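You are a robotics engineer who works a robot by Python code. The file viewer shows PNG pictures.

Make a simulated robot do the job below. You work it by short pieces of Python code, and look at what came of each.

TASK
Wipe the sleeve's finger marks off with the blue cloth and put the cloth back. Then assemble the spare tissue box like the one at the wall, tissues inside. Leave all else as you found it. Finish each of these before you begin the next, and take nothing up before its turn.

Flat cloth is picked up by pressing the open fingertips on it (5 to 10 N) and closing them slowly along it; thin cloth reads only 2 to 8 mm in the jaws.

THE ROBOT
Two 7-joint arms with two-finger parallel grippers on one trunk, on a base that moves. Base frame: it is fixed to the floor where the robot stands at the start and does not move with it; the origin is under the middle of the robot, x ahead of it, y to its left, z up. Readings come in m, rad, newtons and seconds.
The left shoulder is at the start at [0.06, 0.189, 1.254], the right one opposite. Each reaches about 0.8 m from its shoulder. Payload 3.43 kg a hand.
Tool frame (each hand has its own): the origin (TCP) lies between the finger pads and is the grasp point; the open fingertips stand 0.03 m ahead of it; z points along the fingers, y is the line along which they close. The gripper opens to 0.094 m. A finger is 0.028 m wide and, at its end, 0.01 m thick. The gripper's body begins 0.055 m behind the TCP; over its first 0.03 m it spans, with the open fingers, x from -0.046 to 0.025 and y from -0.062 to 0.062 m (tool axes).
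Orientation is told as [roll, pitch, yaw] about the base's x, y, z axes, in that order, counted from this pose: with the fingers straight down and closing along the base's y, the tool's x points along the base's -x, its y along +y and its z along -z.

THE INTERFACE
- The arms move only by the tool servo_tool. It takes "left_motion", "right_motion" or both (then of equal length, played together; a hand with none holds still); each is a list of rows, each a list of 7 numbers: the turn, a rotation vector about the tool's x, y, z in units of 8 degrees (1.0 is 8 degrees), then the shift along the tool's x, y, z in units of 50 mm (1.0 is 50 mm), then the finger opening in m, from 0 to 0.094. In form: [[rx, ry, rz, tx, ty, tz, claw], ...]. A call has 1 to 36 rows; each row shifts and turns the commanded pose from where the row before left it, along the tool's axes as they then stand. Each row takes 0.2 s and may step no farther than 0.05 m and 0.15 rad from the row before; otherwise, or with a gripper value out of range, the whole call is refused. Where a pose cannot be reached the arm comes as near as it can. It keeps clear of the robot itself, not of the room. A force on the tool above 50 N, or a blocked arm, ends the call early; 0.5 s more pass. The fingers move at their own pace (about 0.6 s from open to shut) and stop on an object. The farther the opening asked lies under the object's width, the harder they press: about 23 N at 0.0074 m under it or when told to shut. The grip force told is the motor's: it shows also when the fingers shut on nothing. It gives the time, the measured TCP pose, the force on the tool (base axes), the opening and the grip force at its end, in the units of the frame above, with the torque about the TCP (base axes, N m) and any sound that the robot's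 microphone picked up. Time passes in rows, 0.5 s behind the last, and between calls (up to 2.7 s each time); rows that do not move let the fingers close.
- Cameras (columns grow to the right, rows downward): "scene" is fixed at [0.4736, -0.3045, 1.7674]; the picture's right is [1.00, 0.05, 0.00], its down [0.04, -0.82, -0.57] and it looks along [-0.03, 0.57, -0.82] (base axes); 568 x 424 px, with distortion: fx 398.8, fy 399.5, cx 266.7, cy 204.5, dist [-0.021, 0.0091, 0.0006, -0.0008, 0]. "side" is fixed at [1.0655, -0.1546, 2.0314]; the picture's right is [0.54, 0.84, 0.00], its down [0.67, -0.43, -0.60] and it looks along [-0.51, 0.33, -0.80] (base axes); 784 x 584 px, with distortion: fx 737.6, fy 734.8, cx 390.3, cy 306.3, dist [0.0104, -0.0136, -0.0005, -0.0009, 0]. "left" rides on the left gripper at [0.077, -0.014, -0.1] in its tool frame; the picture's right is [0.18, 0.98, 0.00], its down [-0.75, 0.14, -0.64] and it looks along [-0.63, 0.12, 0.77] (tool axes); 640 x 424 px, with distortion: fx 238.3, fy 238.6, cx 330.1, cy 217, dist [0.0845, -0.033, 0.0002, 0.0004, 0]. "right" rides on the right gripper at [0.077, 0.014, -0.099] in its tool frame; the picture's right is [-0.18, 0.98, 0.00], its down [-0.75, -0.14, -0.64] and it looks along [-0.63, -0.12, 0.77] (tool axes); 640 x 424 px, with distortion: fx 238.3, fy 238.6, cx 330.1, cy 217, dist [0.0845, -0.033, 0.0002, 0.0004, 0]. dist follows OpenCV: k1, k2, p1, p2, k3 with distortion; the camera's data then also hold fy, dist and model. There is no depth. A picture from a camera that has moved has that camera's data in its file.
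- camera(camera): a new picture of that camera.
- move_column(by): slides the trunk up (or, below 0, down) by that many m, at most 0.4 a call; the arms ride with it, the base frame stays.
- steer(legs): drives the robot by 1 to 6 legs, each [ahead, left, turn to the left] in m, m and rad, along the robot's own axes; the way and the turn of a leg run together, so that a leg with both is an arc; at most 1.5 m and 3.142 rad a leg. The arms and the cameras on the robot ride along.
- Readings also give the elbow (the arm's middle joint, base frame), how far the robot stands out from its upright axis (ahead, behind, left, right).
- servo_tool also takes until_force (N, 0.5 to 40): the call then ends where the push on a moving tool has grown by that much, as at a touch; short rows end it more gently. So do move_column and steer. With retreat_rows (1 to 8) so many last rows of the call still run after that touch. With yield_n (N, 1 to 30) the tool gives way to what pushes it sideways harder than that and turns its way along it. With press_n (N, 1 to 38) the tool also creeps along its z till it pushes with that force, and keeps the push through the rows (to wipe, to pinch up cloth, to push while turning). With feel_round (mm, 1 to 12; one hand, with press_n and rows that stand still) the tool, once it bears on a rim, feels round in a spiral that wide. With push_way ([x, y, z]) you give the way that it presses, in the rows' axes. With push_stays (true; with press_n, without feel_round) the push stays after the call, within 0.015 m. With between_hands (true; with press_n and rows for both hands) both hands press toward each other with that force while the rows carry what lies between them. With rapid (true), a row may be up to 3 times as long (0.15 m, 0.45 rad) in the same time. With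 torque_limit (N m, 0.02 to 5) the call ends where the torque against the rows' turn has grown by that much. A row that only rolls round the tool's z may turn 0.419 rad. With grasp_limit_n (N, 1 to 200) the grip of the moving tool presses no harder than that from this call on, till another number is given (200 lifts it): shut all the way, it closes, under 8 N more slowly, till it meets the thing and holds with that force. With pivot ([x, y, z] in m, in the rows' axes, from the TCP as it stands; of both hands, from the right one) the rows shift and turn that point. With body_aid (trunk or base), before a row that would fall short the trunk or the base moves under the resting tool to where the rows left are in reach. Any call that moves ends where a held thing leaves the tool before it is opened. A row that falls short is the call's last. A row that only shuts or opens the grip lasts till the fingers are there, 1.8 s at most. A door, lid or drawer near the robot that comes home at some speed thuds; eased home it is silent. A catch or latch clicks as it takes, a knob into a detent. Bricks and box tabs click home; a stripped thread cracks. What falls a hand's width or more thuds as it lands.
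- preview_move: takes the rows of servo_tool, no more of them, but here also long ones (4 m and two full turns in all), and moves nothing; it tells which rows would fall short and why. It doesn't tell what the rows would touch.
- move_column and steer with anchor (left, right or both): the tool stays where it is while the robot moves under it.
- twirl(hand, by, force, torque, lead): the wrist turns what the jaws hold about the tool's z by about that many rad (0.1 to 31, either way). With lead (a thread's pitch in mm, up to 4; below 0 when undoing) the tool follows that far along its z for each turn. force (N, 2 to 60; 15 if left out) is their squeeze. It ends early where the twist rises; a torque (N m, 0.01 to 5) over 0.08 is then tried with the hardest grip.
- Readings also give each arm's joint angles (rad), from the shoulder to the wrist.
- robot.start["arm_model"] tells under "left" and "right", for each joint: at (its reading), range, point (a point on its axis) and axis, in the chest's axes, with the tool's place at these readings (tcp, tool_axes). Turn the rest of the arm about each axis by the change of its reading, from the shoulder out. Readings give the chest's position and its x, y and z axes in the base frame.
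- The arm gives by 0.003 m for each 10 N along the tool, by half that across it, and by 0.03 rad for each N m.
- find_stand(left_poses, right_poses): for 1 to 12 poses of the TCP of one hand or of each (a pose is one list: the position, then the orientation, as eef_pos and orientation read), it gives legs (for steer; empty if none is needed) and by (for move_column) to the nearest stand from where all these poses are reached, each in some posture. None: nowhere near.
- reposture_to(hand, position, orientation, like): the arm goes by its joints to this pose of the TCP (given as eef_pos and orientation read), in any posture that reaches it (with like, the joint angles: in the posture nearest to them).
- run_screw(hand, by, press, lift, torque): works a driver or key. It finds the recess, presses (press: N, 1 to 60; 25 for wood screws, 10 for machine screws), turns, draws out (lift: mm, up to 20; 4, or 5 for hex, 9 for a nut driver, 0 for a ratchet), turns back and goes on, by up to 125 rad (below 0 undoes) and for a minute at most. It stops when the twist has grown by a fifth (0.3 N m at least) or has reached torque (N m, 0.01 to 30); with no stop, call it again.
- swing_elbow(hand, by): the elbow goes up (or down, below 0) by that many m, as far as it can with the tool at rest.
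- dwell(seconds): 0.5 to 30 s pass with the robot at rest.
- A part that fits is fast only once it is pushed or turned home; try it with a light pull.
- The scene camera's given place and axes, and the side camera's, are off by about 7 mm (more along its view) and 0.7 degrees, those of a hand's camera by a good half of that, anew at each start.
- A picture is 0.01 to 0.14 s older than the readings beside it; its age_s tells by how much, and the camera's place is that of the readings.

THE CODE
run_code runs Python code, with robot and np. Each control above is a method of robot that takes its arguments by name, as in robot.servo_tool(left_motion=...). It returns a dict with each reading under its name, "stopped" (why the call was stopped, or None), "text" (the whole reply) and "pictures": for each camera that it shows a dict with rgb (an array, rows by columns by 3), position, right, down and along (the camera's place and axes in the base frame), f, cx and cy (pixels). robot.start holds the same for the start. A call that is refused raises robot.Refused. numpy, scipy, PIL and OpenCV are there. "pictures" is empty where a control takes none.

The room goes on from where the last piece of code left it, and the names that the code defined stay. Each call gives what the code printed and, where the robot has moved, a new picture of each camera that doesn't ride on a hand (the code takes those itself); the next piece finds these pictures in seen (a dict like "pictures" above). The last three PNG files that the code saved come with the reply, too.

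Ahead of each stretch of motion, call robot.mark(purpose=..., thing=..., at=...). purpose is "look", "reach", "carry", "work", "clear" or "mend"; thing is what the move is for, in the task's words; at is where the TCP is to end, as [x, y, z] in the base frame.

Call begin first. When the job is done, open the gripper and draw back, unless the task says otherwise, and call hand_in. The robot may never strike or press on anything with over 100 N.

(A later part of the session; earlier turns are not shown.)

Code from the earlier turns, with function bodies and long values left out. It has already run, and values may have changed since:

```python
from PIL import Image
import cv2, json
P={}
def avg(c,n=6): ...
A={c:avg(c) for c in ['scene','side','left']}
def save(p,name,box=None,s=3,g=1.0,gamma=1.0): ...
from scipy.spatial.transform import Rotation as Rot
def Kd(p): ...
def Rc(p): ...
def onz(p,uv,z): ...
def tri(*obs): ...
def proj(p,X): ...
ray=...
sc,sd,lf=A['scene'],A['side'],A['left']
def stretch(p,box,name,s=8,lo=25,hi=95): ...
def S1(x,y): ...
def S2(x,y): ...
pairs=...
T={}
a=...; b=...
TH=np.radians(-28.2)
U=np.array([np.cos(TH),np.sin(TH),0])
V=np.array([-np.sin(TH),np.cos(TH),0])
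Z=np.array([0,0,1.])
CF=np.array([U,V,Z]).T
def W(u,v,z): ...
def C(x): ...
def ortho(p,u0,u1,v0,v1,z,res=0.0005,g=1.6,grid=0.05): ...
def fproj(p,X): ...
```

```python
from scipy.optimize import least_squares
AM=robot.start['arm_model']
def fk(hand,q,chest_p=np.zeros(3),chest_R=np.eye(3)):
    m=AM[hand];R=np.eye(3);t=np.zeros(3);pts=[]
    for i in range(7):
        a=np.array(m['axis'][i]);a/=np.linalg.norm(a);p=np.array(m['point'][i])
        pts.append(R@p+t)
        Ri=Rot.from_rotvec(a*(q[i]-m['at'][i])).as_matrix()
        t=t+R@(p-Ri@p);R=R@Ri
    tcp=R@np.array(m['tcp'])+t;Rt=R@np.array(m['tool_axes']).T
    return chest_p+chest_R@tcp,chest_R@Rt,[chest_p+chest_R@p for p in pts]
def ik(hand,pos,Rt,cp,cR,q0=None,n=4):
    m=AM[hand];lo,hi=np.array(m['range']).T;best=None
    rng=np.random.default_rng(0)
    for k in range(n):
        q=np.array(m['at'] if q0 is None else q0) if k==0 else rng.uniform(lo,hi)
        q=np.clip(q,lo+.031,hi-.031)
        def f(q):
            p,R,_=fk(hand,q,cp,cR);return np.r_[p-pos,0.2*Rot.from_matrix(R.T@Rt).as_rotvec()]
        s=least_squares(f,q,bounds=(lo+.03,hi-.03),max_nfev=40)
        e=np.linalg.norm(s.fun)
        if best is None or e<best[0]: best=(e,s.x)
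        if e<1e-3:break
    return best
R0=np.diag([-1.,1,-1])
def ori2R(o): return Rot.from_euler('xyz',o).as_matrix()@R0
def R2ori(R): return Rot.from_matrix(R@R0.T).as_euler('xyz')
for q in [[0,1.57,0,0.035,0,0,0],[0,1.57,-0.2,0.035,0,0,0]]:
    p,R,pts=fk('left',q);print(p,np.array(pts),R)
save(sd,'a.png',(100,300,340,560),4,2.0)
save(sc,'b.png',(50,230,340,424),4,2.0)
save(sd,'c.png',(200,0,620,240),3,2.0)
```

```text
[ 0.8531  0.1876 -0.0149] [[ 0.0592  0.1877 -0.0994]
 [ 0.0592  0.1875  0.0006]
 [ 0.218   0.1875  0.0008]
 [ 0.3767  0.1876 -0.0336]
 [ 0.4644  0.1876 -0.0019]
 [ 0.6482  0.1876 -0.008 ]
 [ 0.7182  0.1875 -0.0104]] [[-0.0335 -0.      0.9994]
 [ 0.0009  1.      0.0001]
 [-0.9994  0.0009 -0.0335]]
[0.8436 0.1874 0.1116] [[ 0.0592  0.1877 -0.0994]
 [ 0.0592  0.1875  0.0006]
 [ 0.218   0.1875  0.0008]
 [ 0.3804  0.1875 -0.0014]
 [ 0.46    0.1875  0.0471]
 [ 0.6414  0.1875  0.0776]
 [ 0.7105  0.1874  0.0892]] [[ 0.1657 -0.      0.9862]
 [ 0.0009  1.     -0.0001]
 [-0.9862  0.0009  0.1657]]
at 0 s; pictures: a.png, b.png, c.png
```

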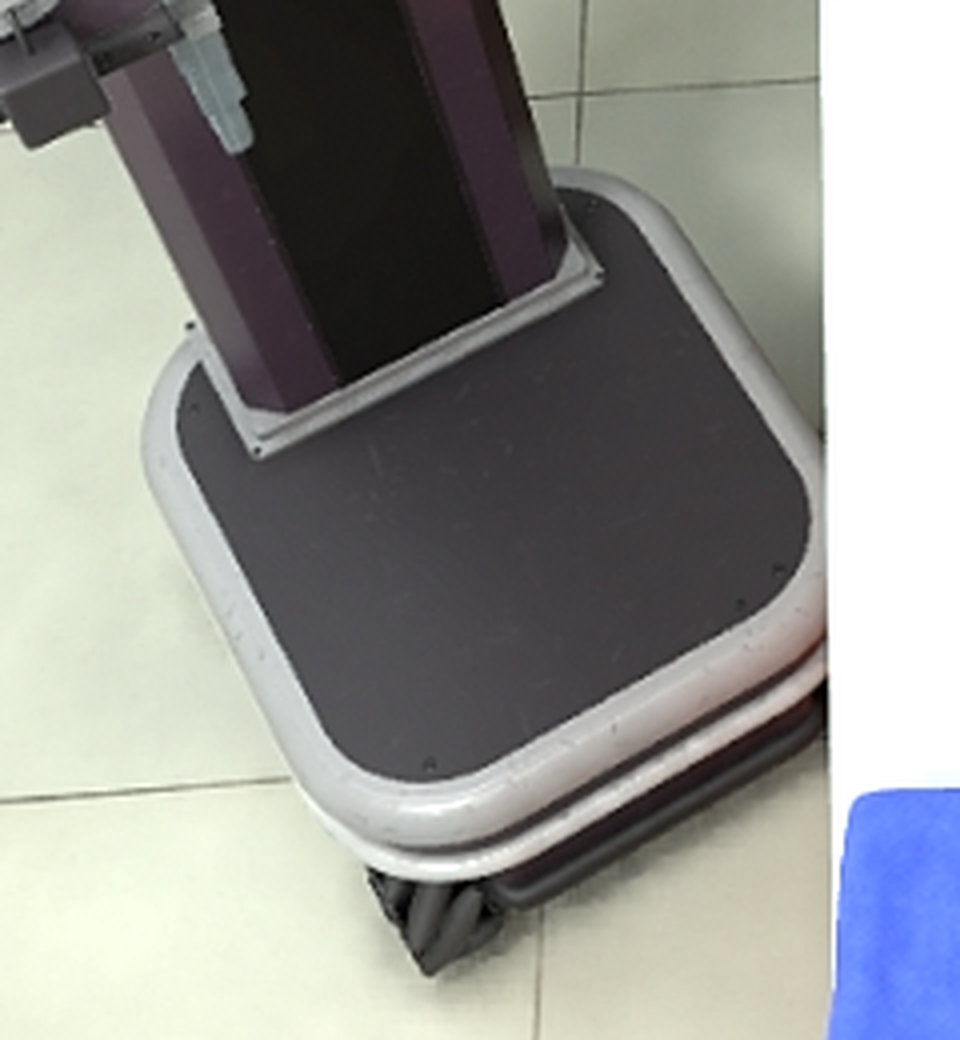

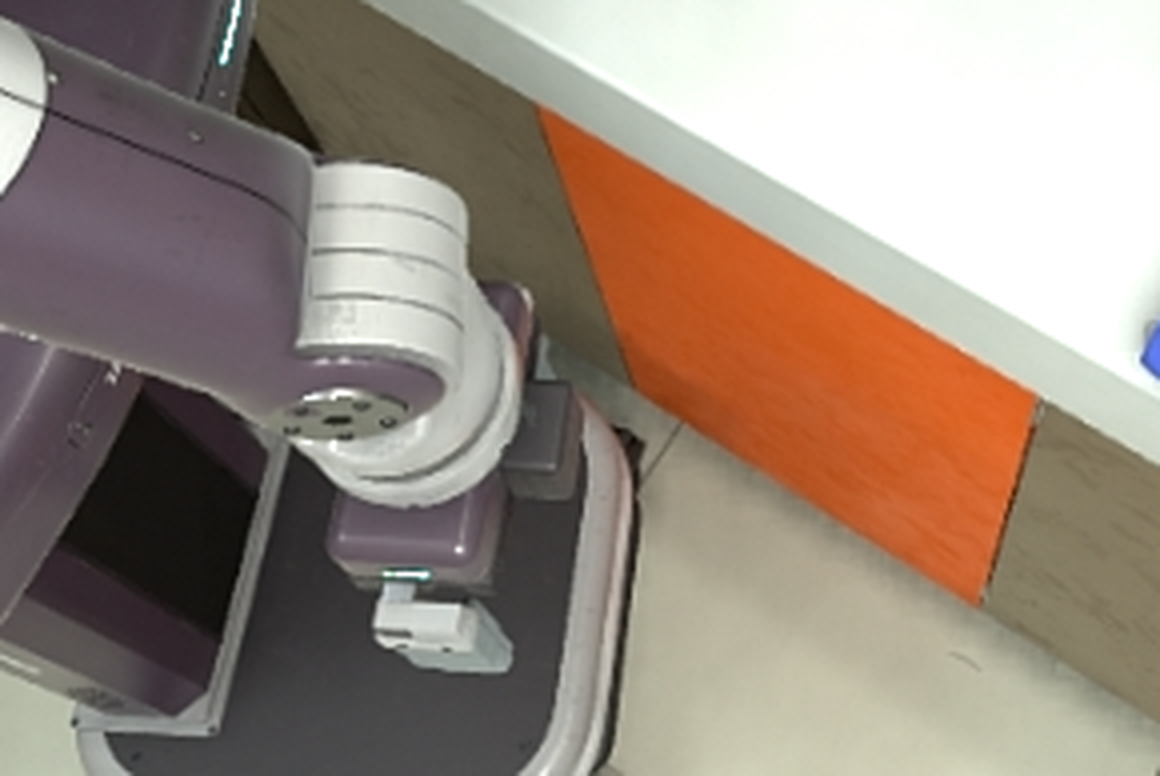

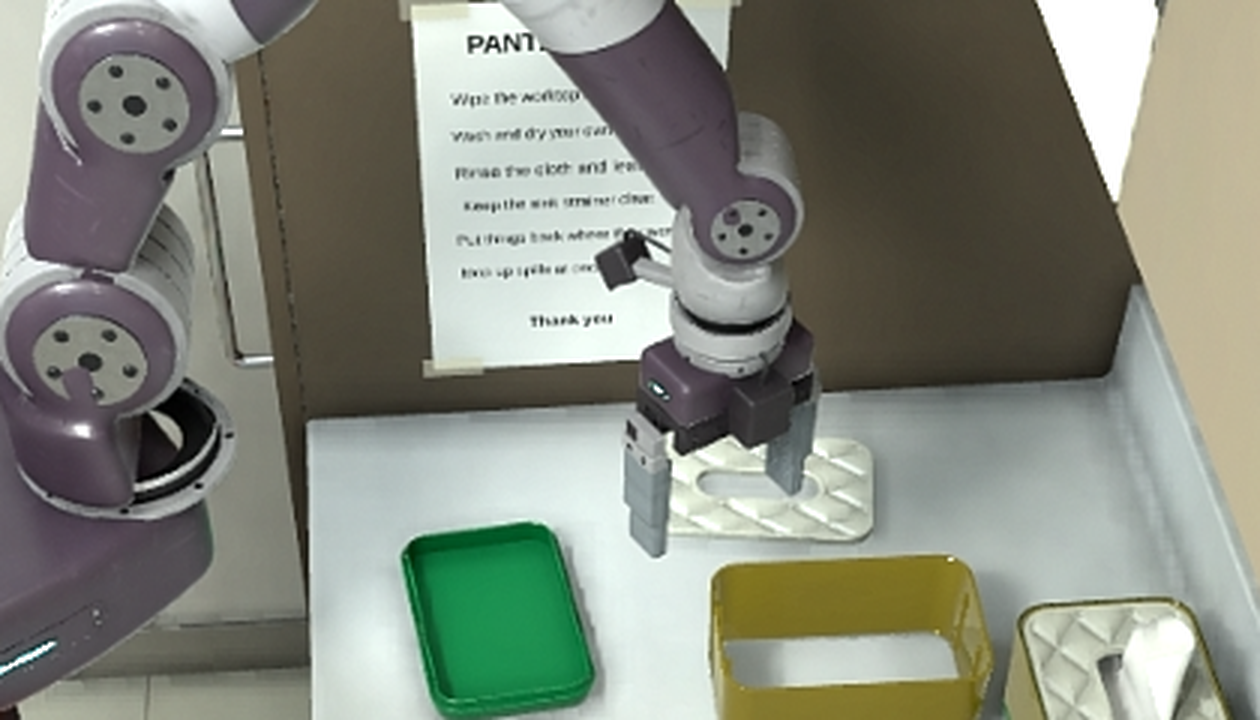

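```python
def a_(x,y): return (100+x/4-.5,300+y/4-.5)
def b_(x,y): return (50+x/4-.5,230+y/4-.5)
print('screw',tri((sd,a_(430,763)),(sc,b_(524,746))))
print('col',tri((sd,a_(257,452)),(sc,b_(213,729))))
for z in [0.03,0.06,0.1]:
    print(z,'wheel FR',onz(sd,a_(430,975),z),onz(sd,a_(500,935),z),onz(sd,a_(370,885),z),'bumper',onz(sd,a_(680,820),z),onz(sc,b_(628,650),z),'wheel FL',onz(sc,b_(643,440),z),onz(sc,b_(625,428),z))
rt=P['right']
x,e=tri((sc,b_(982,604)),(rt,(764/2,194/2)));print('door bottom corner',C(x),e)
def onv(p,uv,v):
    o,d=ray(p,uv);return C(o+d*(v-o@V)/(d@V))
def onu(p,uv,u):
    o,d=ray(p,uv);return C(o+d*(u-o@U)/(d@U))
print('bag',onv(sc,(310,12),0.88),onv(sc,(265,3),0.88),onv(sc,(355,3),0.88))
for n,uv in [('l',(1003,338)),('r',(1058,357)),('dot',(1080,394))]:
    print(n,onv(sc,(100+uv[0]/6-.5,50+uv[1]/6-.5),0.743))
for n,uv in [('l',(483,1068)),('r',(410,1115)),('dot',(370,1095))]:
    print(n,onv(lf,(290+uv[0]/5-.5,50+uv[1]/5-.5),0.759))
save(sc,'a.png',(200,0,400,140),6,1.6)
save(lf,'b.png',(0,240,110,340),8,1.6)
save(sc,'c.png',(320,270,440,380),8,1.6)
```

```text
screw (array([ 0.1673, -0.1363,  0.2296]), [0.0032, 0.0032])
col (array([-0.1   , -0.1401,  0.2399]), [0.0017, 0.0017])
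0.03 wheel FR [ 0.2076 -0.1949  0.03  ] [ 0.2081 -0.1429  0.03  ] [ 0.1265 -0.2034  0.03  ] bumper [ 0.2017 -0.001   0.03  ] [ 0.2183 -0.0272  0.03  ] wheel FL [0.2066 0.1804 0.03  ] [0.1855 0.1921 0.03  ]
0.06 wheel FR [ 0.2204 -0.1943  0.06  ] [ 0.221  -0.1431  0.06  ] [ 0.1406 -0.2027  0.06  ] bumper [ 0.2146 -0.0033  0.06  ] [ 0.2228 -0.032   0.06  ] wheel FL [0.2112 0.172  0.06  ] [0.1905 0.1835 0.06  ]
0.1 wheel FR [ 0.2376 -0.1935  0.1   ] [ 0.2381 -0.1433  0.1   ] [ 0.1594 -0.2017  0.1   ] bumper [ 0.2319 -0.0063  0.1   ] [ 0.2286 -0.0384  0.1   ] wheel FL [0.2173 0.1608 0.1   ] [0.1971 0.1721 0.1   ]
door bottom corner [0.4858 0.3108 0.0145] [0.0079, 0.0079]
bag [0.1382 0.88   1.1966] [-0.0003  0.88    1.182 ] [0.2556 0.88   1.254 ]
l [0.0873 0.743  0.9564]
r [0.1189 0.743  0.9586]
dot [0.132  0.743  0.9406]
l [0.0902 0.759  0.9597]
r [0.1224 0.759  0.9589]
dot [0.1385 0.759  0.941 ]
at 0 s; pictures: a.png, b.png, c.png
```

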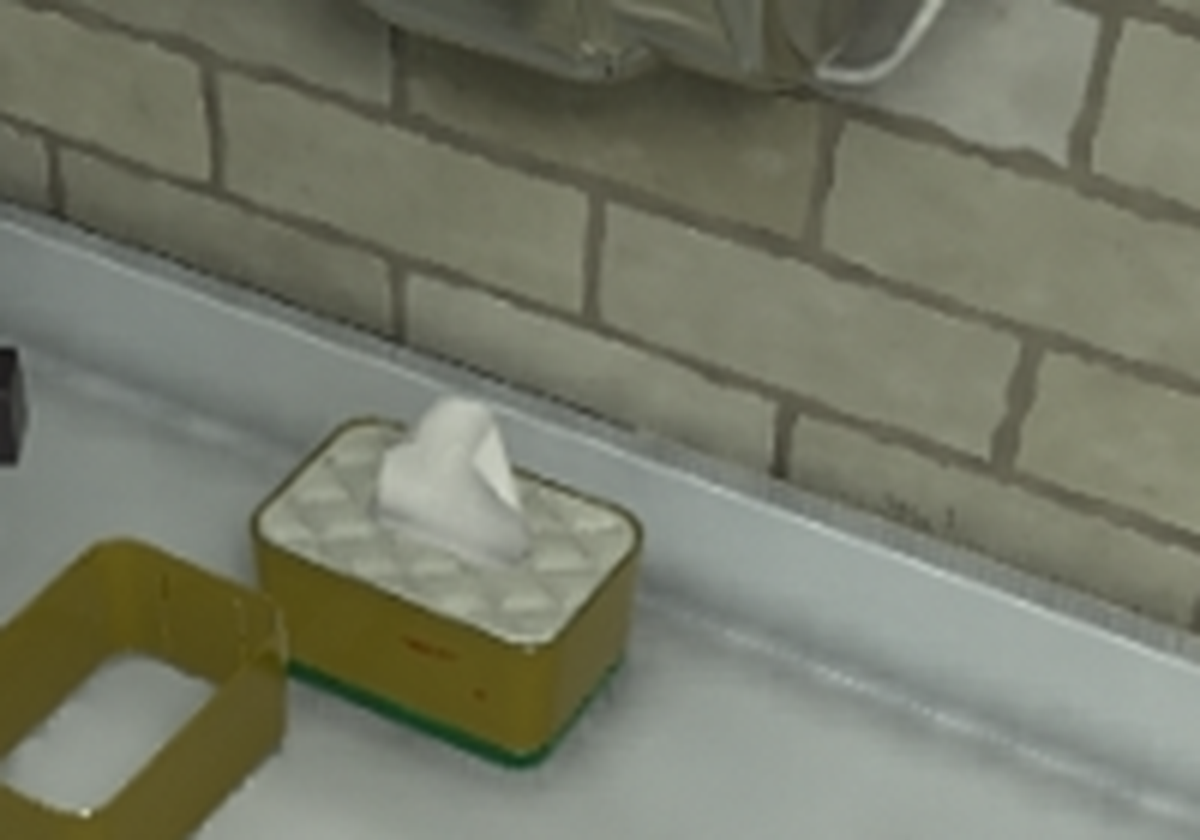

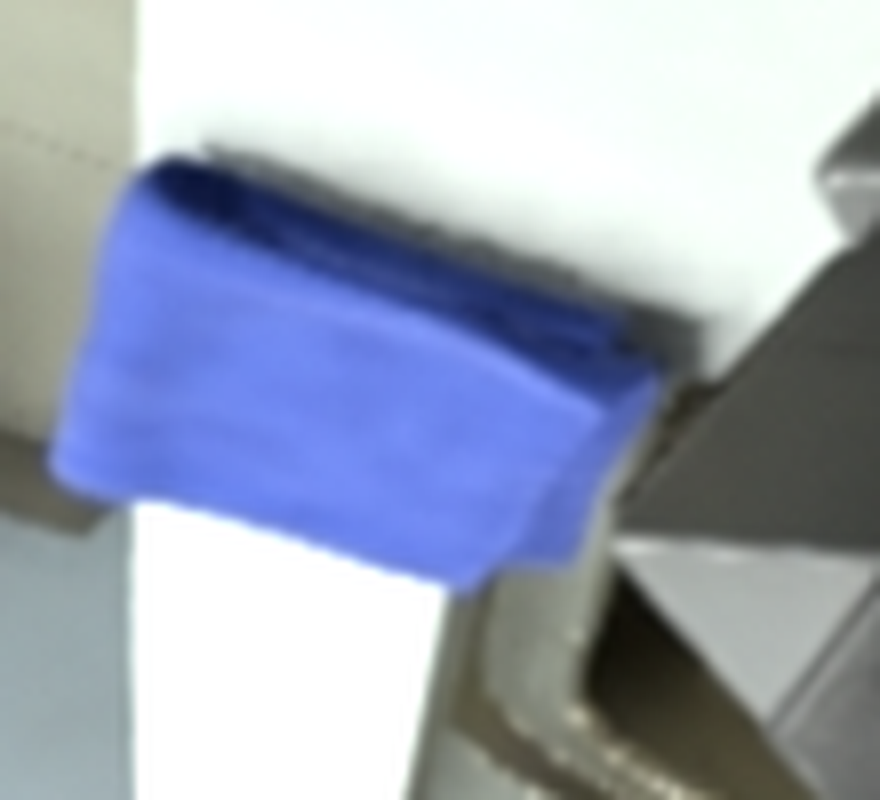

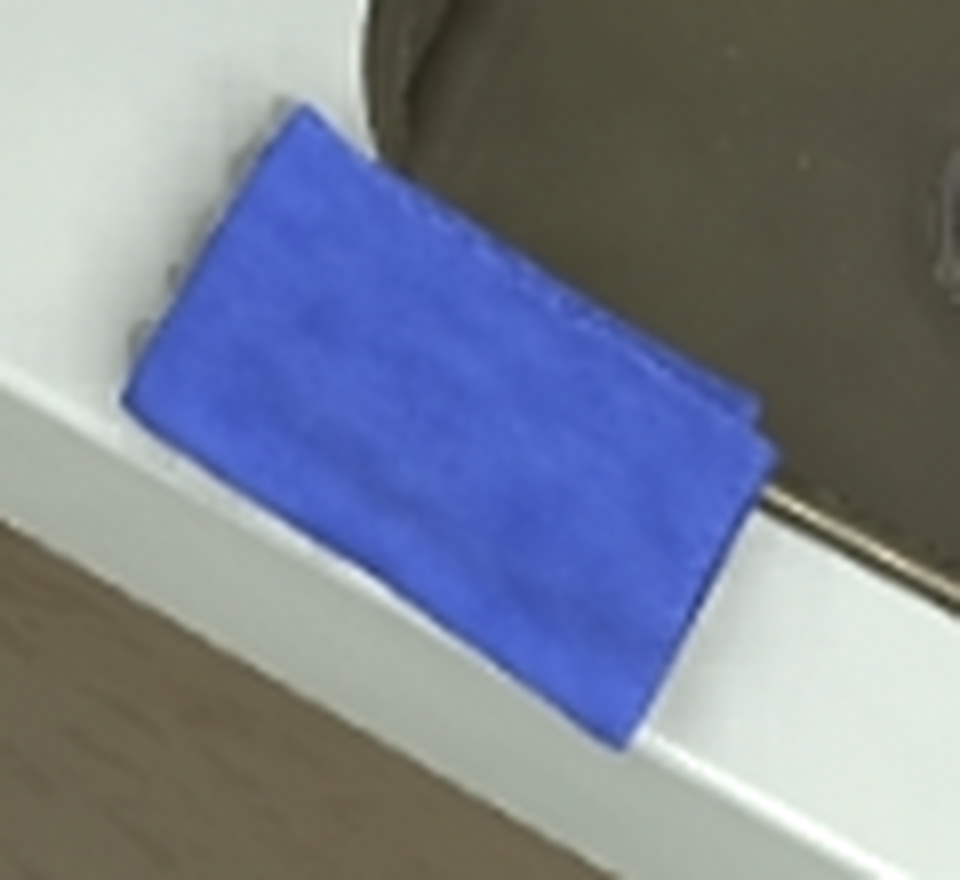

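```python
print(C(onz(sc,b_(982,604),0)),C(onz(sc,b_(632,386),0)),C(onz(sd,(270,223),0)))
def leg(p0,h0,p1,h1):
    d=np.array(p1[:2])-np.array(p0[:2]);dh=h1-h0;hm=h0+dh/2
    k=1 if abs(dh)<1e-6 else (dh/2)/np.sin(dh/2)
    return [float(k*(np.cos(hm)*d[0]+np.sin(hm)*d[1])),float(k*(-np.sin(hm)*d[0]+np.cos(hm)*d[1])),float(dh)]
H=TH+np.pi/2
p0=[0.0019,0.0002];p1=W(0.06,-0.025,0);p2=W(0.10,0.052,0)
legs=[leg(p0,0.003,p1,np.radians(38)),leg(p1,np.radians(38),p2,H)]
print(legs)
robot.mark(purpose='reach',thing='blue cloth',at=list(W(0.617,0.318,0.94)))
S=robot.steer(legs=legs,anchor='left')
print(S['text'])
```

```text
[0.4874 0.3059 0.    ] [0.0436 0.3039 0.    ] [-0.9494  0.0748  0.    ]
[[0.020847318347887972, -0.061726123820618164, 0.6602251157578453], [0.0841973903482955, -0.023430728899717517, 0.41538836197465034]]
clock: 9.4
left_eef_pos: [0.2379, 0.4977, 1.1045]
left_orientation: [-0.001, 0.004, 0.007]
left_ft_force: [0.1, -0.3, -0.6]
left_moment: [0.0, 0.0, 0.0]
left_width: 0.0941
left_grip_force: 0.0
left_joint angles: [-0.154, 0.56, 0.265, 1.499, -0.003, 0.817, -0.922]
left_elbow: [0.1055, 0.3182, 1.4734]
right_eef_pos: [0.3864, 0.2101, 1.1309]
right_orientation: [0.0, 0.002, 1.083]
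right_ft_force: [0.1, -0.6, -0.5]
right_moment: [0.04, 0.0, 0.02]
right_width: 0.0938
right_grip_force: 0.0
right_joint angles: [-0.171, 0.04, 0.302, 2.262, -0.002, 0.539, 0.173]
right_elbow: [0.3342, 0.0496, 1.5501]
trunk travel left (down, up): [-0.826, 0.164]
robot x, y, heading: [0.1096, -0.0054, 1.085]
stands out: [0.564, 0.252, 0.263, 0.265]
chest position: [0.1105, -0.0019, 1.2527]
chest axes: [[0.4682, 0.8836, -0.0014], [-0.8836, 0.4682, 0.0003], [0.0009, 0.0011, 1.0]]
at 9 s; pictures: scene, side
```

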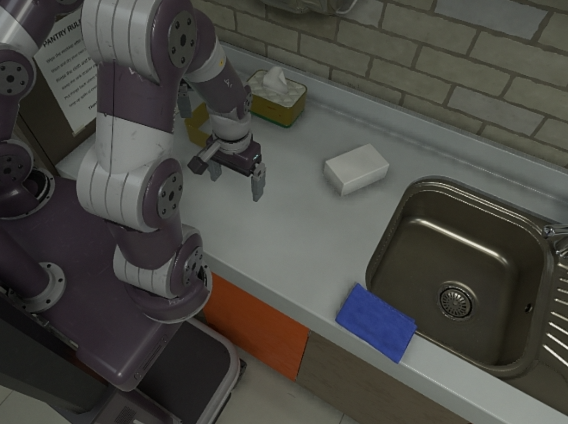

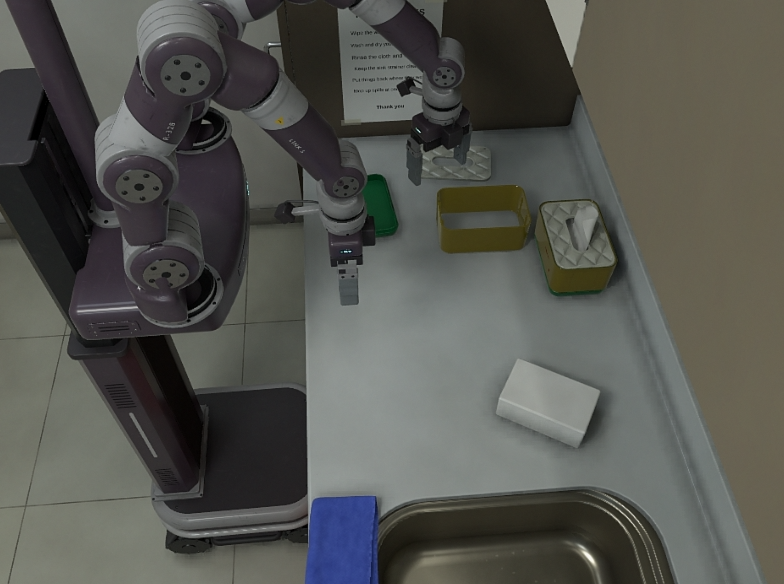

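```python
from scipy.interpolate import PchipInterpolator
from scipy.spatial.transform import Slerp
def pose(h,s=None):
    s=s or S; return np.array(s[h+'_eef_pos'],float),ori2R(s[h+'_orientation'])
def chest(s=None):
    s=s or S; return np.array(s['chest position'],float),np.array(s['chest axes'],float).T
def RT(yaw=0,tilt=0,roll=0,spin=0):
    "yaw deg from facing the wall (left +); tilt: fingers swing ahead; roll about the ahead axis; spin about tool z"
    return Rot.from_euler('z',H+np.radians(yaw)).as_matrix()@Rot.from_euler('x',np.radians(roll)).as_matrix()@Rot.from_euler('y',-np.radians(tilt)).as_matrix()@R0@Rot.from_euler('z',np.radians(spin)).as_matrix()
def plan(start,wps,step=0.035,rstep=0.12,n=None,ease=True):
    pts=[start]+list(wps)
    ps=np.array([p[0] for p in pts]);Rs=Rot.from_matrix(np.array([p[1] for p in pts]));ws=np.array([p[2] for p in pts],float)
    d=[max(np.linalg.norm(ps[i+1]-ps[i])/step,(Rs[i].inv()*Rs[i+1]).magnitude()/rstep,0.3) for i in range(len(pts)-1)]
    s=np.r_[0,np.cumsum(d)]
    if n is None: n=max(1,int(np.ceil(s[-1]*(1.25 if ease else 1)-1e-6)))+(1 if ease else 0)
    t=np.linspace(0,1,n+1)
    if ease and n>2:
        m=(t[1:]+t[:-1])/2; a=min(0.3,3/n); sp=np.minimum(1,np.minimum(m,1-m)/a); t=np.r_[0,np.cumsum(sp)]/sp.sum()
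    ss=np.clip(t*s[-1],0,s[-1])
    return list(zip(PchipInterpolator(s,ps@CF)(ss)@CF.T,Slerp(s,Rs)(ss).as_matrix(),np.interp(ss,s,ws)))
def torows(tr):
    rows=[]
    for (p,R,_),(p2,R2,w) in zip(tr[:-1],tr[1:]):
        rows.append([float(x) for x in np.r_[Rot.from_matrix(R.T@R2).as_rotvec()/np.radians(8),R.T@(p2-p)/0.05,np.clip(w,0,0.094)]])
    return rows
CW={'left':0.094,'right':0.094}
def rows_to(h,wps,**k):
    p,R=pose(h); return torows(plan((p,R,CW[h]),wps,**k))
def show(s=None,hs=('left','right')):
    s=s or S
    print('t',s['clock'],'stopped',s['stopped'],'chest z',s['chest position'][2])
    for h in hs:
        p,R=pose(h,s); print(h,'uvz',C(p),'yaw/tilt/roll',np.round(Rot.from_matrix(Rot.from_euler('z',-H).as_matrix()@R@R0.T).as_euler('ZYX',degrees=True)*[1,-1,1],2),'w',s[h+'_width'],'grip',s[h+'_grip_force'],'F',np.round(C(s[h+'_ft_force']),1),'M',np.round(C(s[h+'_moment']),2))
    known=set(robot.start.keys())
    for l in s['text'].split('\n'):
        if l.split(':')[0] not in known: print('  >>',l)
def run(left=None,right=None,**k):
    global S
    a={}
    if left is not None: a['left_motion']=left
    if right is not None: a['right_motion']=right
    S=robot.servo_tool(**a,**k)
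    if left is not None: CW['left']=left[-1][6]
    if right is not None: CW['right']=right[-1][6]
    show(); return S
def prev(left=None,right=None):
    a={}
    if left is not None: a['left_motion']=left
    if right is not None: a['right_motion']=right
    print(robot.preview_move(**a)['text'])
show()
PIC={'l0':lf}
PIC['r1']=avg('right'); save(PIC['r1'],'a.png',None,2,1.5)
PIC['sd1']=avg('side',2);PIC['sc1']=avg('scene',2)
cp,cR=chest()
for nm,h,p,R in [('cloth','right',W(.617,.318,.935),RT(-6)),('wipe','right',W(.08,.72,.97),RT(10,35)),('steady','left',W(0.0,.79,1.01),RT(-25,35)),('tissue','right',W(.405,.685,.95),RT(-31,15)),('lid','left',W(-.235,.61,.93),RT(-8))]:
    print(nm,ik(h,p,R,cp,cR,S[h+'_joint angles']))
```

```text
t 9.4 stopped None chest z 1.2527
left uvz [-0.0255  0.551   1.1045] yaw/tilt/roll [-61.4   -0.23  -0.06] w 0.0941 grip 0.0 F [ 0.2 -0.2 -0.6] M [0. 0. 0.]
right uvz [0.2413 0.3678 1.1309] yaw/tilt/roll [ 0.25 -0.11 -0.  ] w 0.0938 grip 0.0 F [ 0.4 -0.5 -0.5] M [0.04 0.02 0.02]
cloth (np.float64(4.333622749653667e-08), array([ 1.0133,  0.8112,  0.3814,  1.6472, -0.0003,  0.3002, -0.9034]))
wipe (np.float64(1.876805291661188e-07), array([-0.358 ,  1.2537,  0.0786,  1.0301, -0.5575,  0.2069,  0.7019]))
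steady (np.float64(8.048759536411103e-08), array([-0.0743,  1.3779,  0.1019,  0.5362,  0.3867,  0.5803, -0.6327]))
tissue (np.float64(5.136207717124075e-08), array([ 0.173 ,  1.2024,  0.2095,  0.8794, -0.1671,  0.6113,  0.4983]))
lid (np.float64(5.037964300040614e-08), array([ 0.2772,  1.0463,  0.6357,  0.5793,  0.0018,  0.88  , -0.423 ]))
at 9 s; pictures: a.png
```

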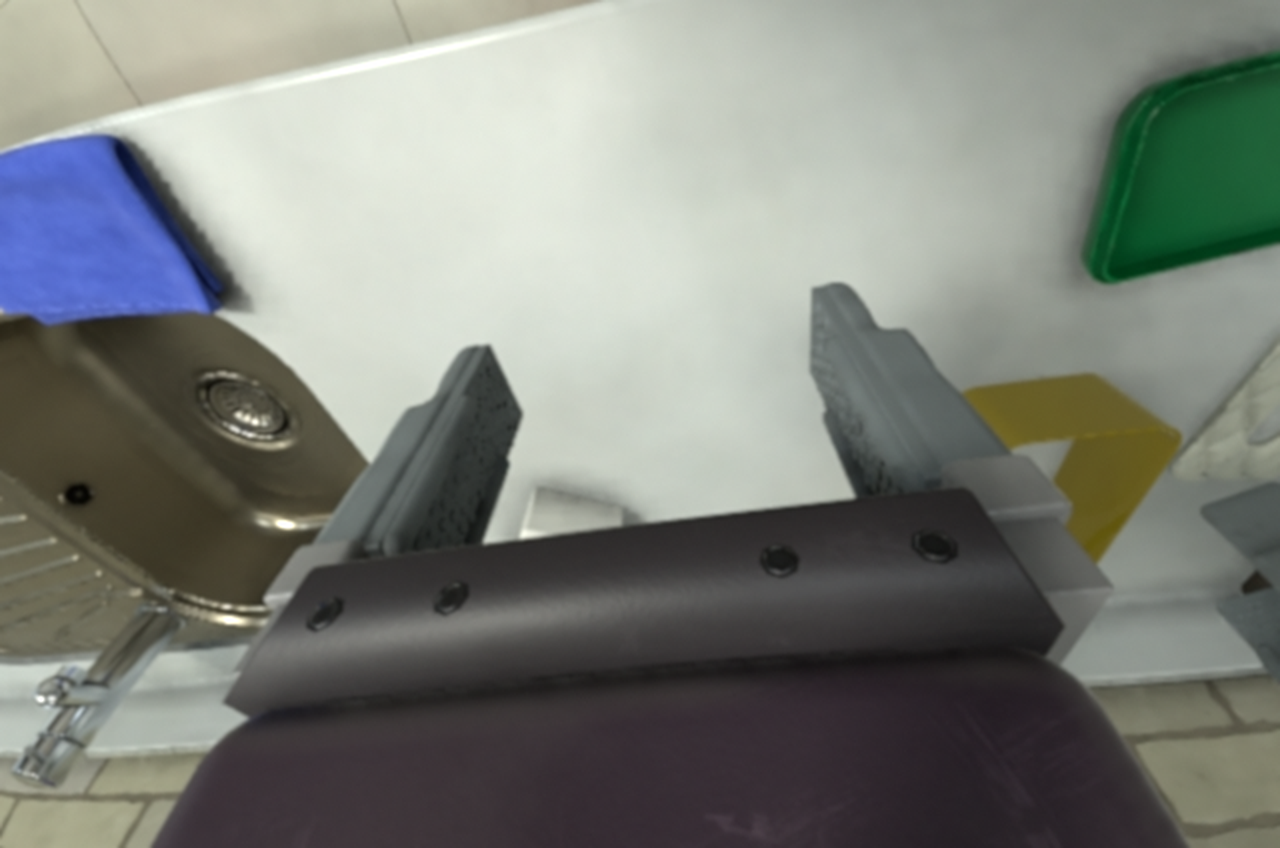

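```python
rr=rows_to('right',[(W(.612,.320,1.0),RT(-6),0.08)])
rl=rows_to('left',[(W(-.165,.67,1.06),RT(-38,12),0.07)],n=len(rr))
prev(rl,rr)
robot.mark(purpose='reach',thing='blue cloth',at=list(W(.612,.320,1.0)))
run(rl,rr)
PIC['r2']=avg('right');PIC['l2']=avg('left')
save(PIC['r2'],'a.png',None,2,1.5);save(PIC['l2'],'b.png',None,2,1.5)
```

```text
every row is in reach
t 13.9 stopped None chest z 1.2528
left uvz [-0.1651  0.6685  1.0616] yaw/tilt/roll [-37.96  11.86  -0.  ] w 0.0698 grip 0.0 F [0.4 1.  0.5] M [0.01 0.   0.01]
right uvz [0.6111 0.3188 1.0003] yaw/tilt/roll [-6.11 -0.06 -0.29] w 0.081 grip 0.0 F [ 0.1 -0.5  0.5] M [-0.01 -0.03 -0.02]
  >> left joints allow a turn about the tool's z of: [1.92, -3.84]
  >> right joints allow a turn about the tool's z of: [3.84, -2.094]
at 14 s; pictures: scene, side, a.png, b.png
```

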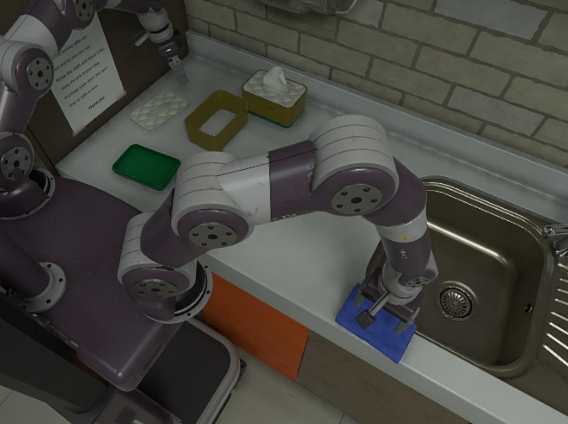

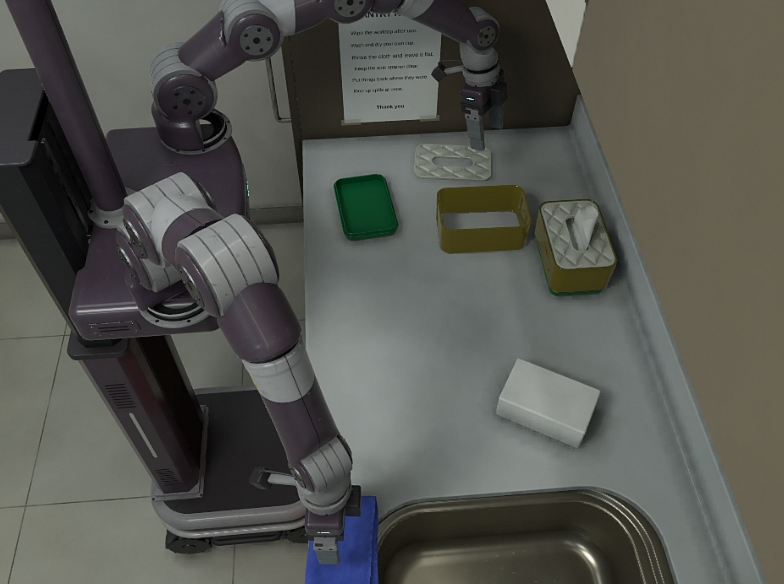

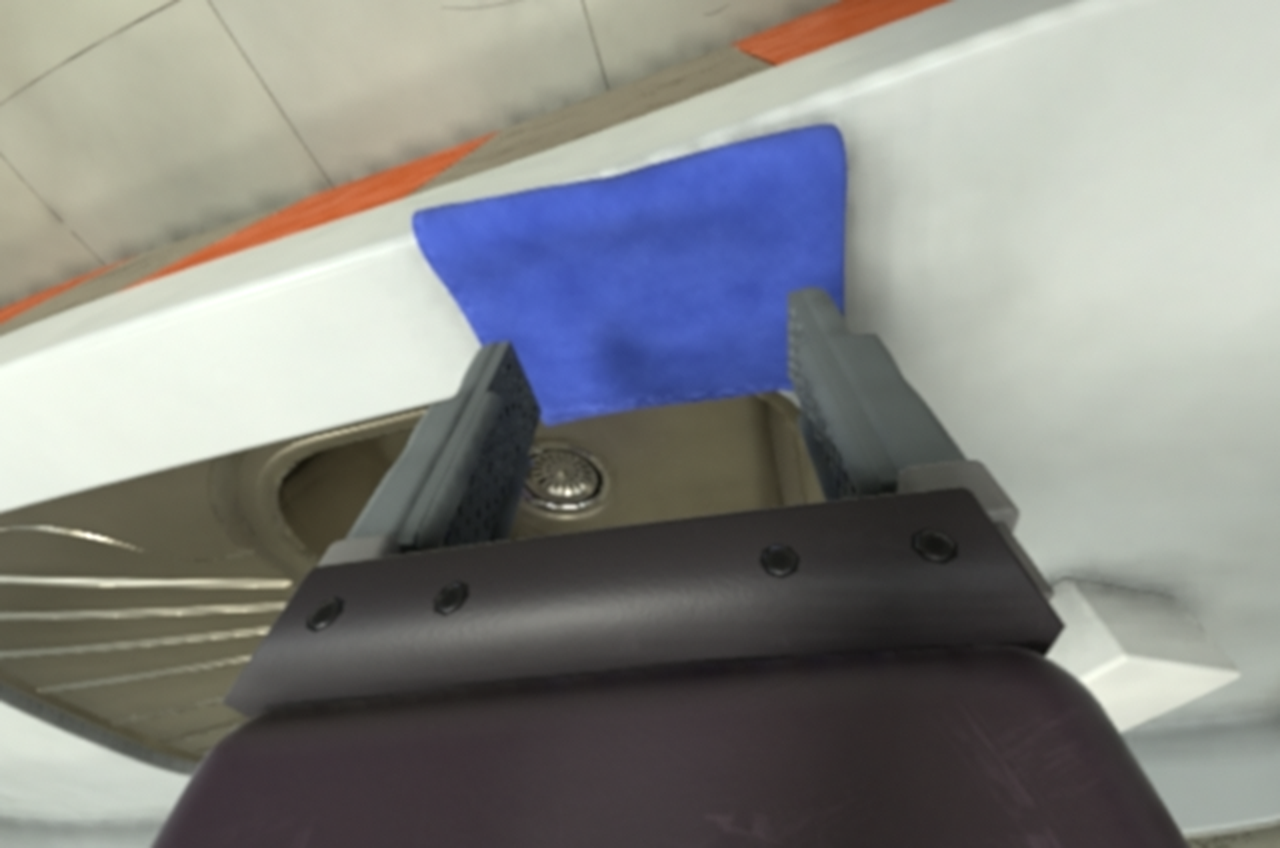

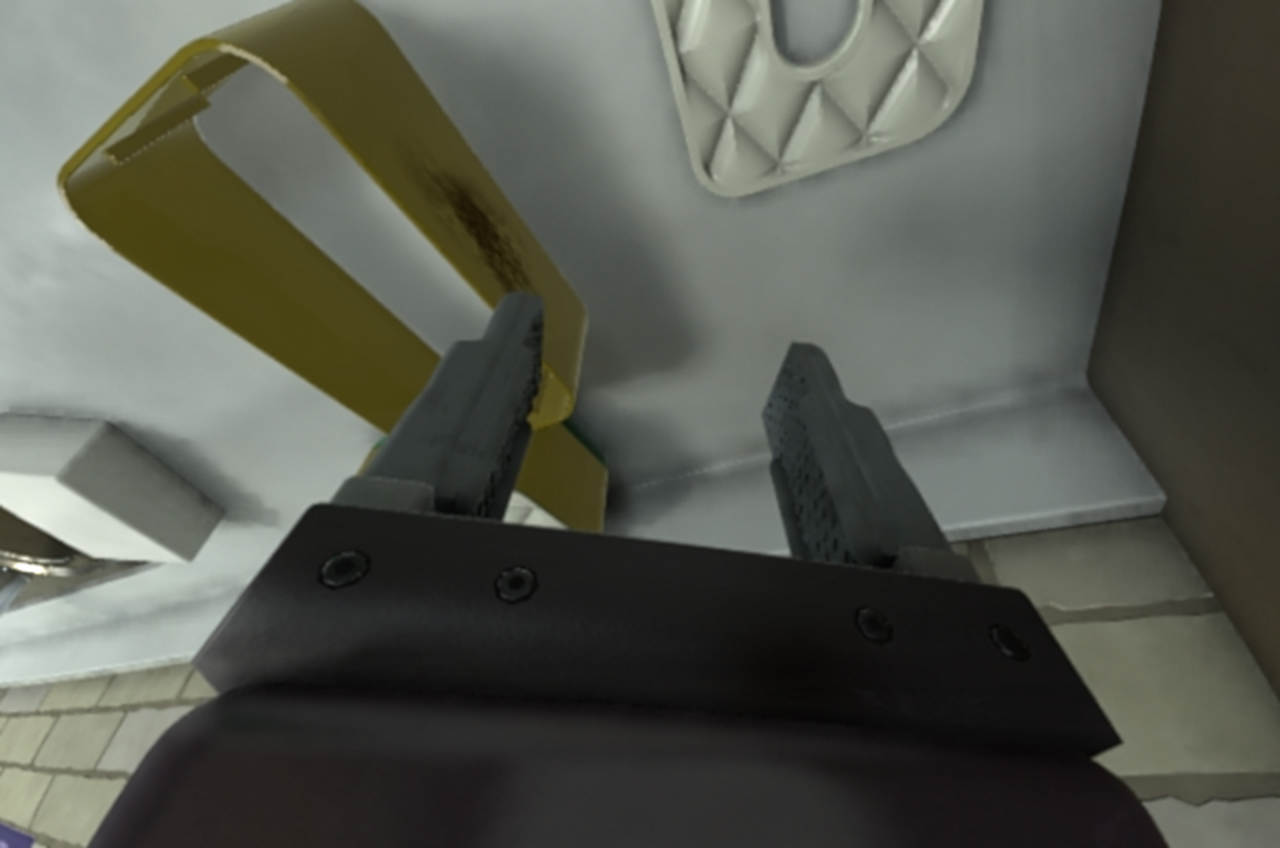

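```python
PIC['sd2']=avg('side',3);PIC['sc2']=avg('scene',3)
l2=PIC['l2']
save(l2,'a.png',(20,0,320,230),4.5,1.9)
save(l2,'b.png',(310,0,510,110),6,1.4)
def planeview(p,o,ax,ay,w,h,res=0.00025,g=1.8):
    xs=np.arange(-w/2,w/2,res);ys=np.arange(h/2,-h/2,-res);xx,yy=np.meshgrid(xs,ys)
    X=o+xx.reshape(-1,1)*ax+yy.reshape(-1,1)*ay
    px=fproj(p,X).reshape(len(ys),len(xs),2).astype(np.float32)
    return cv2.remap(np.clip(p['rgb']*g,0,255).astype(np.uint8),px[...,0],px[...,1],cv2.INTER_CUBIC)
im=planeview(l2,W(-0.08,0.64,0.94),-V,Z,0.24,0.14)
im[::40,::4]=(255,0,0);im[::4,::40]=(255,0,0)
Image.fromarray(im).save('c.png')
```

```text
at 14 s; pictures: a.png, b.png, c.png
```

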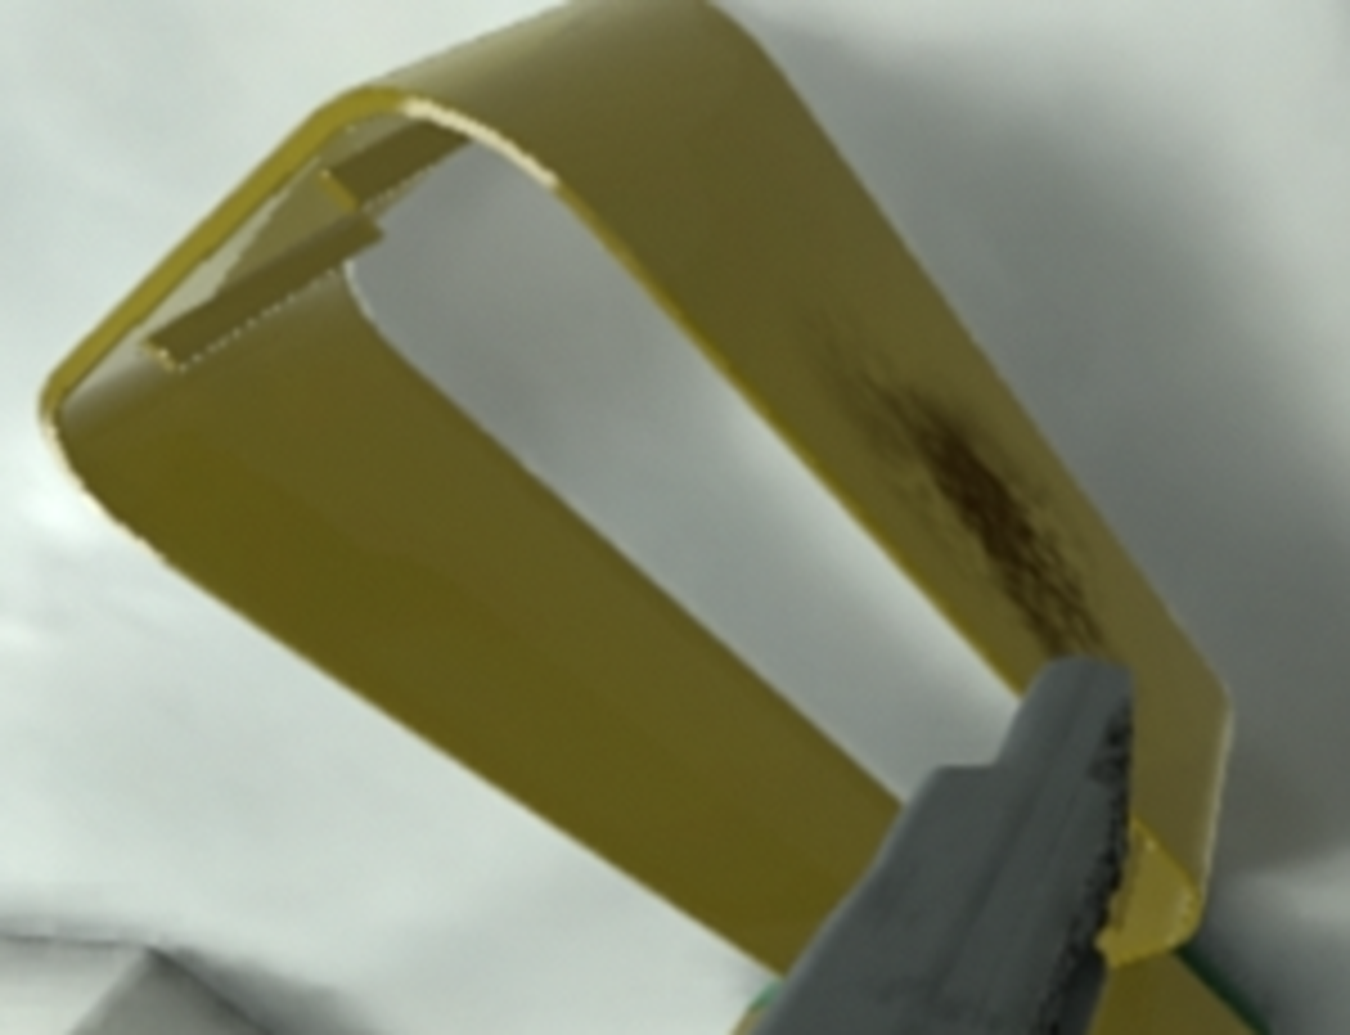

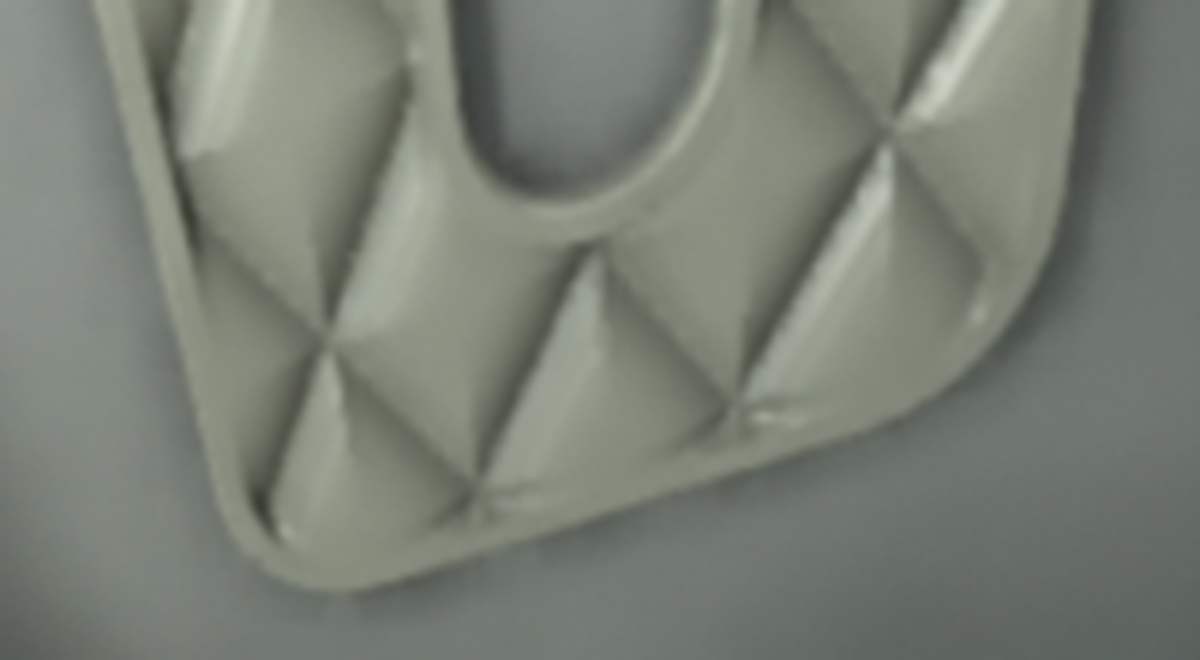

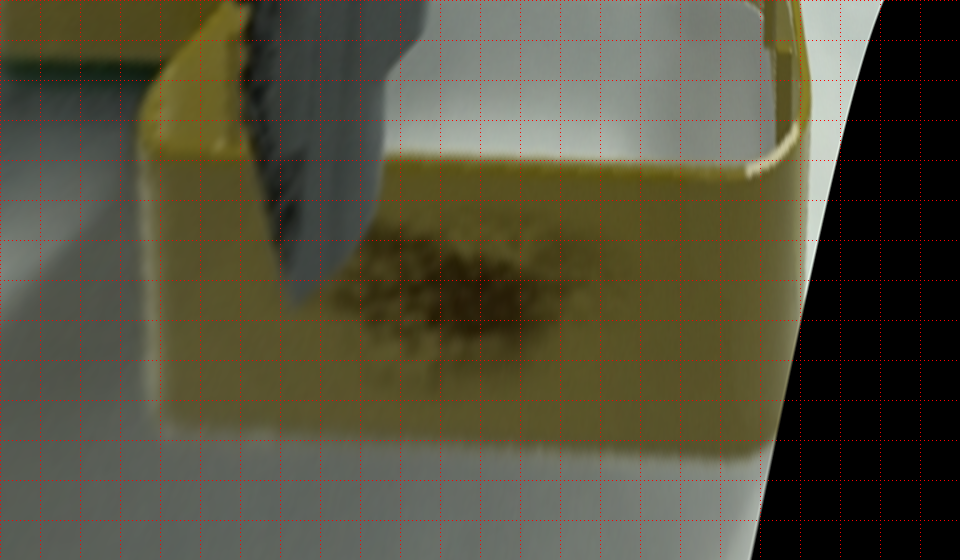

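```python
r2=PIC['r2'];r1=PIC['r1']
a=ortho(r2,0.48,0.76,0.22,0.44,0.912,0.0004,1.4,0.02);b=ortho(sc,0.48,0.76,0.22,0.44,0.912,0.0004,1.4,0.02)
Image.fromarray(np.hstack([a,b])).save('a.png')
print(C(tri((r2,(836/2,126/2)),(r1,(112/2,136/2)),(sc,(320+124/8-.5,270+402/8-.5)))[0]))
print(C(tri((r2,(414/2,213/2)),(sc,(320+622/8-.5,270+750/8-.5)),(lf,(55/8-.5,240+470/8-.5)))[0]))
save(r1,'b.png',(0,55,140,175),7,1.8)
```

```text
[0.5408 0.2861 0.9043]
[0.6902 0.2662 0.9145]
at 14 s; pictures: a.png, b.png
```

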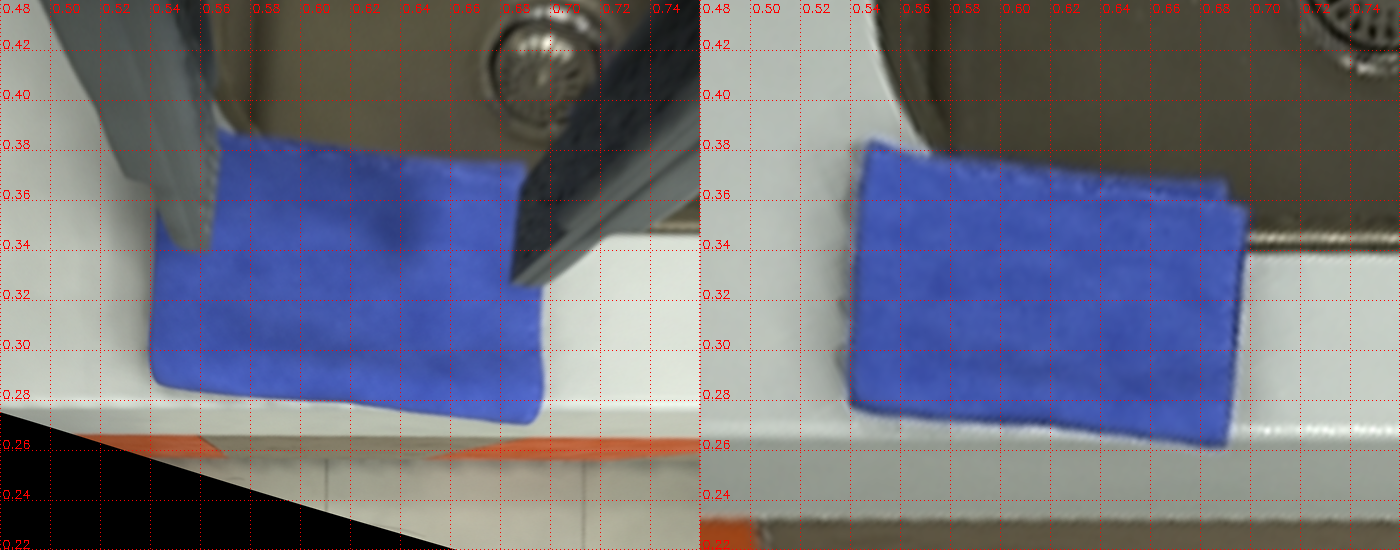

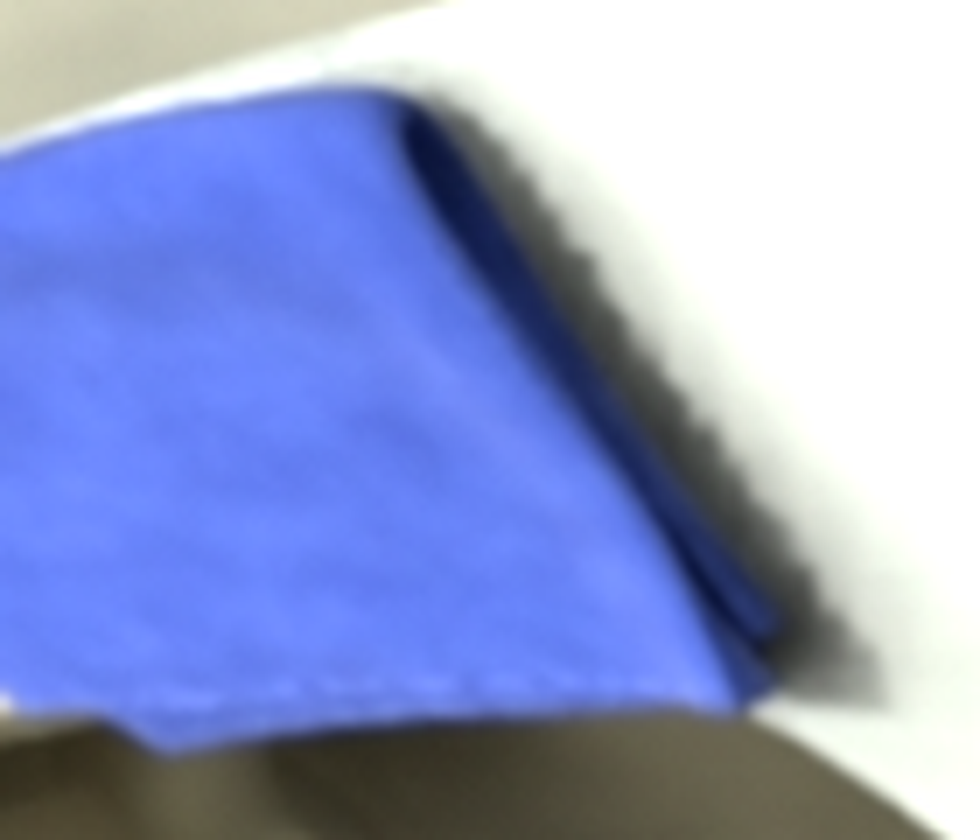

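```python
robot.mark(purpose='reach',thing='blue cloth',at=list(W(.618,.323,.94)))
run(right=rows_to('right',[(W(.618,.323,.958),RT(-5.5),0.076)],step=0.025))
run(right=rows_to('right',[(W(.618,.323,.926),RT(-5.5),0.076)],step=0.002,ease=False),until_force=4)
PIC['r3']=avg('right',3);save(PIC['r3'],'a.png',None,2,1.5)
```

```text
t 15.2 stopped None chest z 1.2528
left uvz [-0.1651  0.6681  1.0619] yaw/tilt/roll [-37.96  11.86  -0.  ] w 0.0698 grip 0.2 F [-0.5  0.4 -0.5] M [ 0.   -0.02  0.  ]
right uvz [0.6188 0.3242 0.9576] yaw/tilt/roll [-5.54 -0.06  0.11] w 0.0768 grip 0.2 F [ 0.4 -0.  -0.3] M [-0.03 -0.03  0.01]
  >> right joints allow a turn about the tool's z of: [3.84, -2.094]
t 17.9 stopped stopped in row 11 (right hand): the force on the tool changed by as much as was asked; the commanded pose now lies on the row's line, as far along as the tool got chest z 1.2528
left uvz [-0.1653  0.6681  1.0617] yaw/tilt/roll [-37.96  11.86  -0.  ] w 0.0698 grip 0.0 F [ 0.4 -0.3  0.2] M [0.03 0.01 0.  ]
right uvz [0.6185 0.3244 0.9413] yaw/tilt/roll [-5.54 -0.06  0.06] w 0.0768 grip 0.0 F [0.3 0.1 1.8] M [ 0.   -0.02 -0.03]
  >> right joints allow a turn about the tool's z of: [3.84, -2.094]
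  >> stopped in row 11 (right hand): the force on the tool changed by as much as was asked; the commanded pose now lies on the row's line, as far along as the tool got
at 18 s; pictures: scene, side, a.png
```

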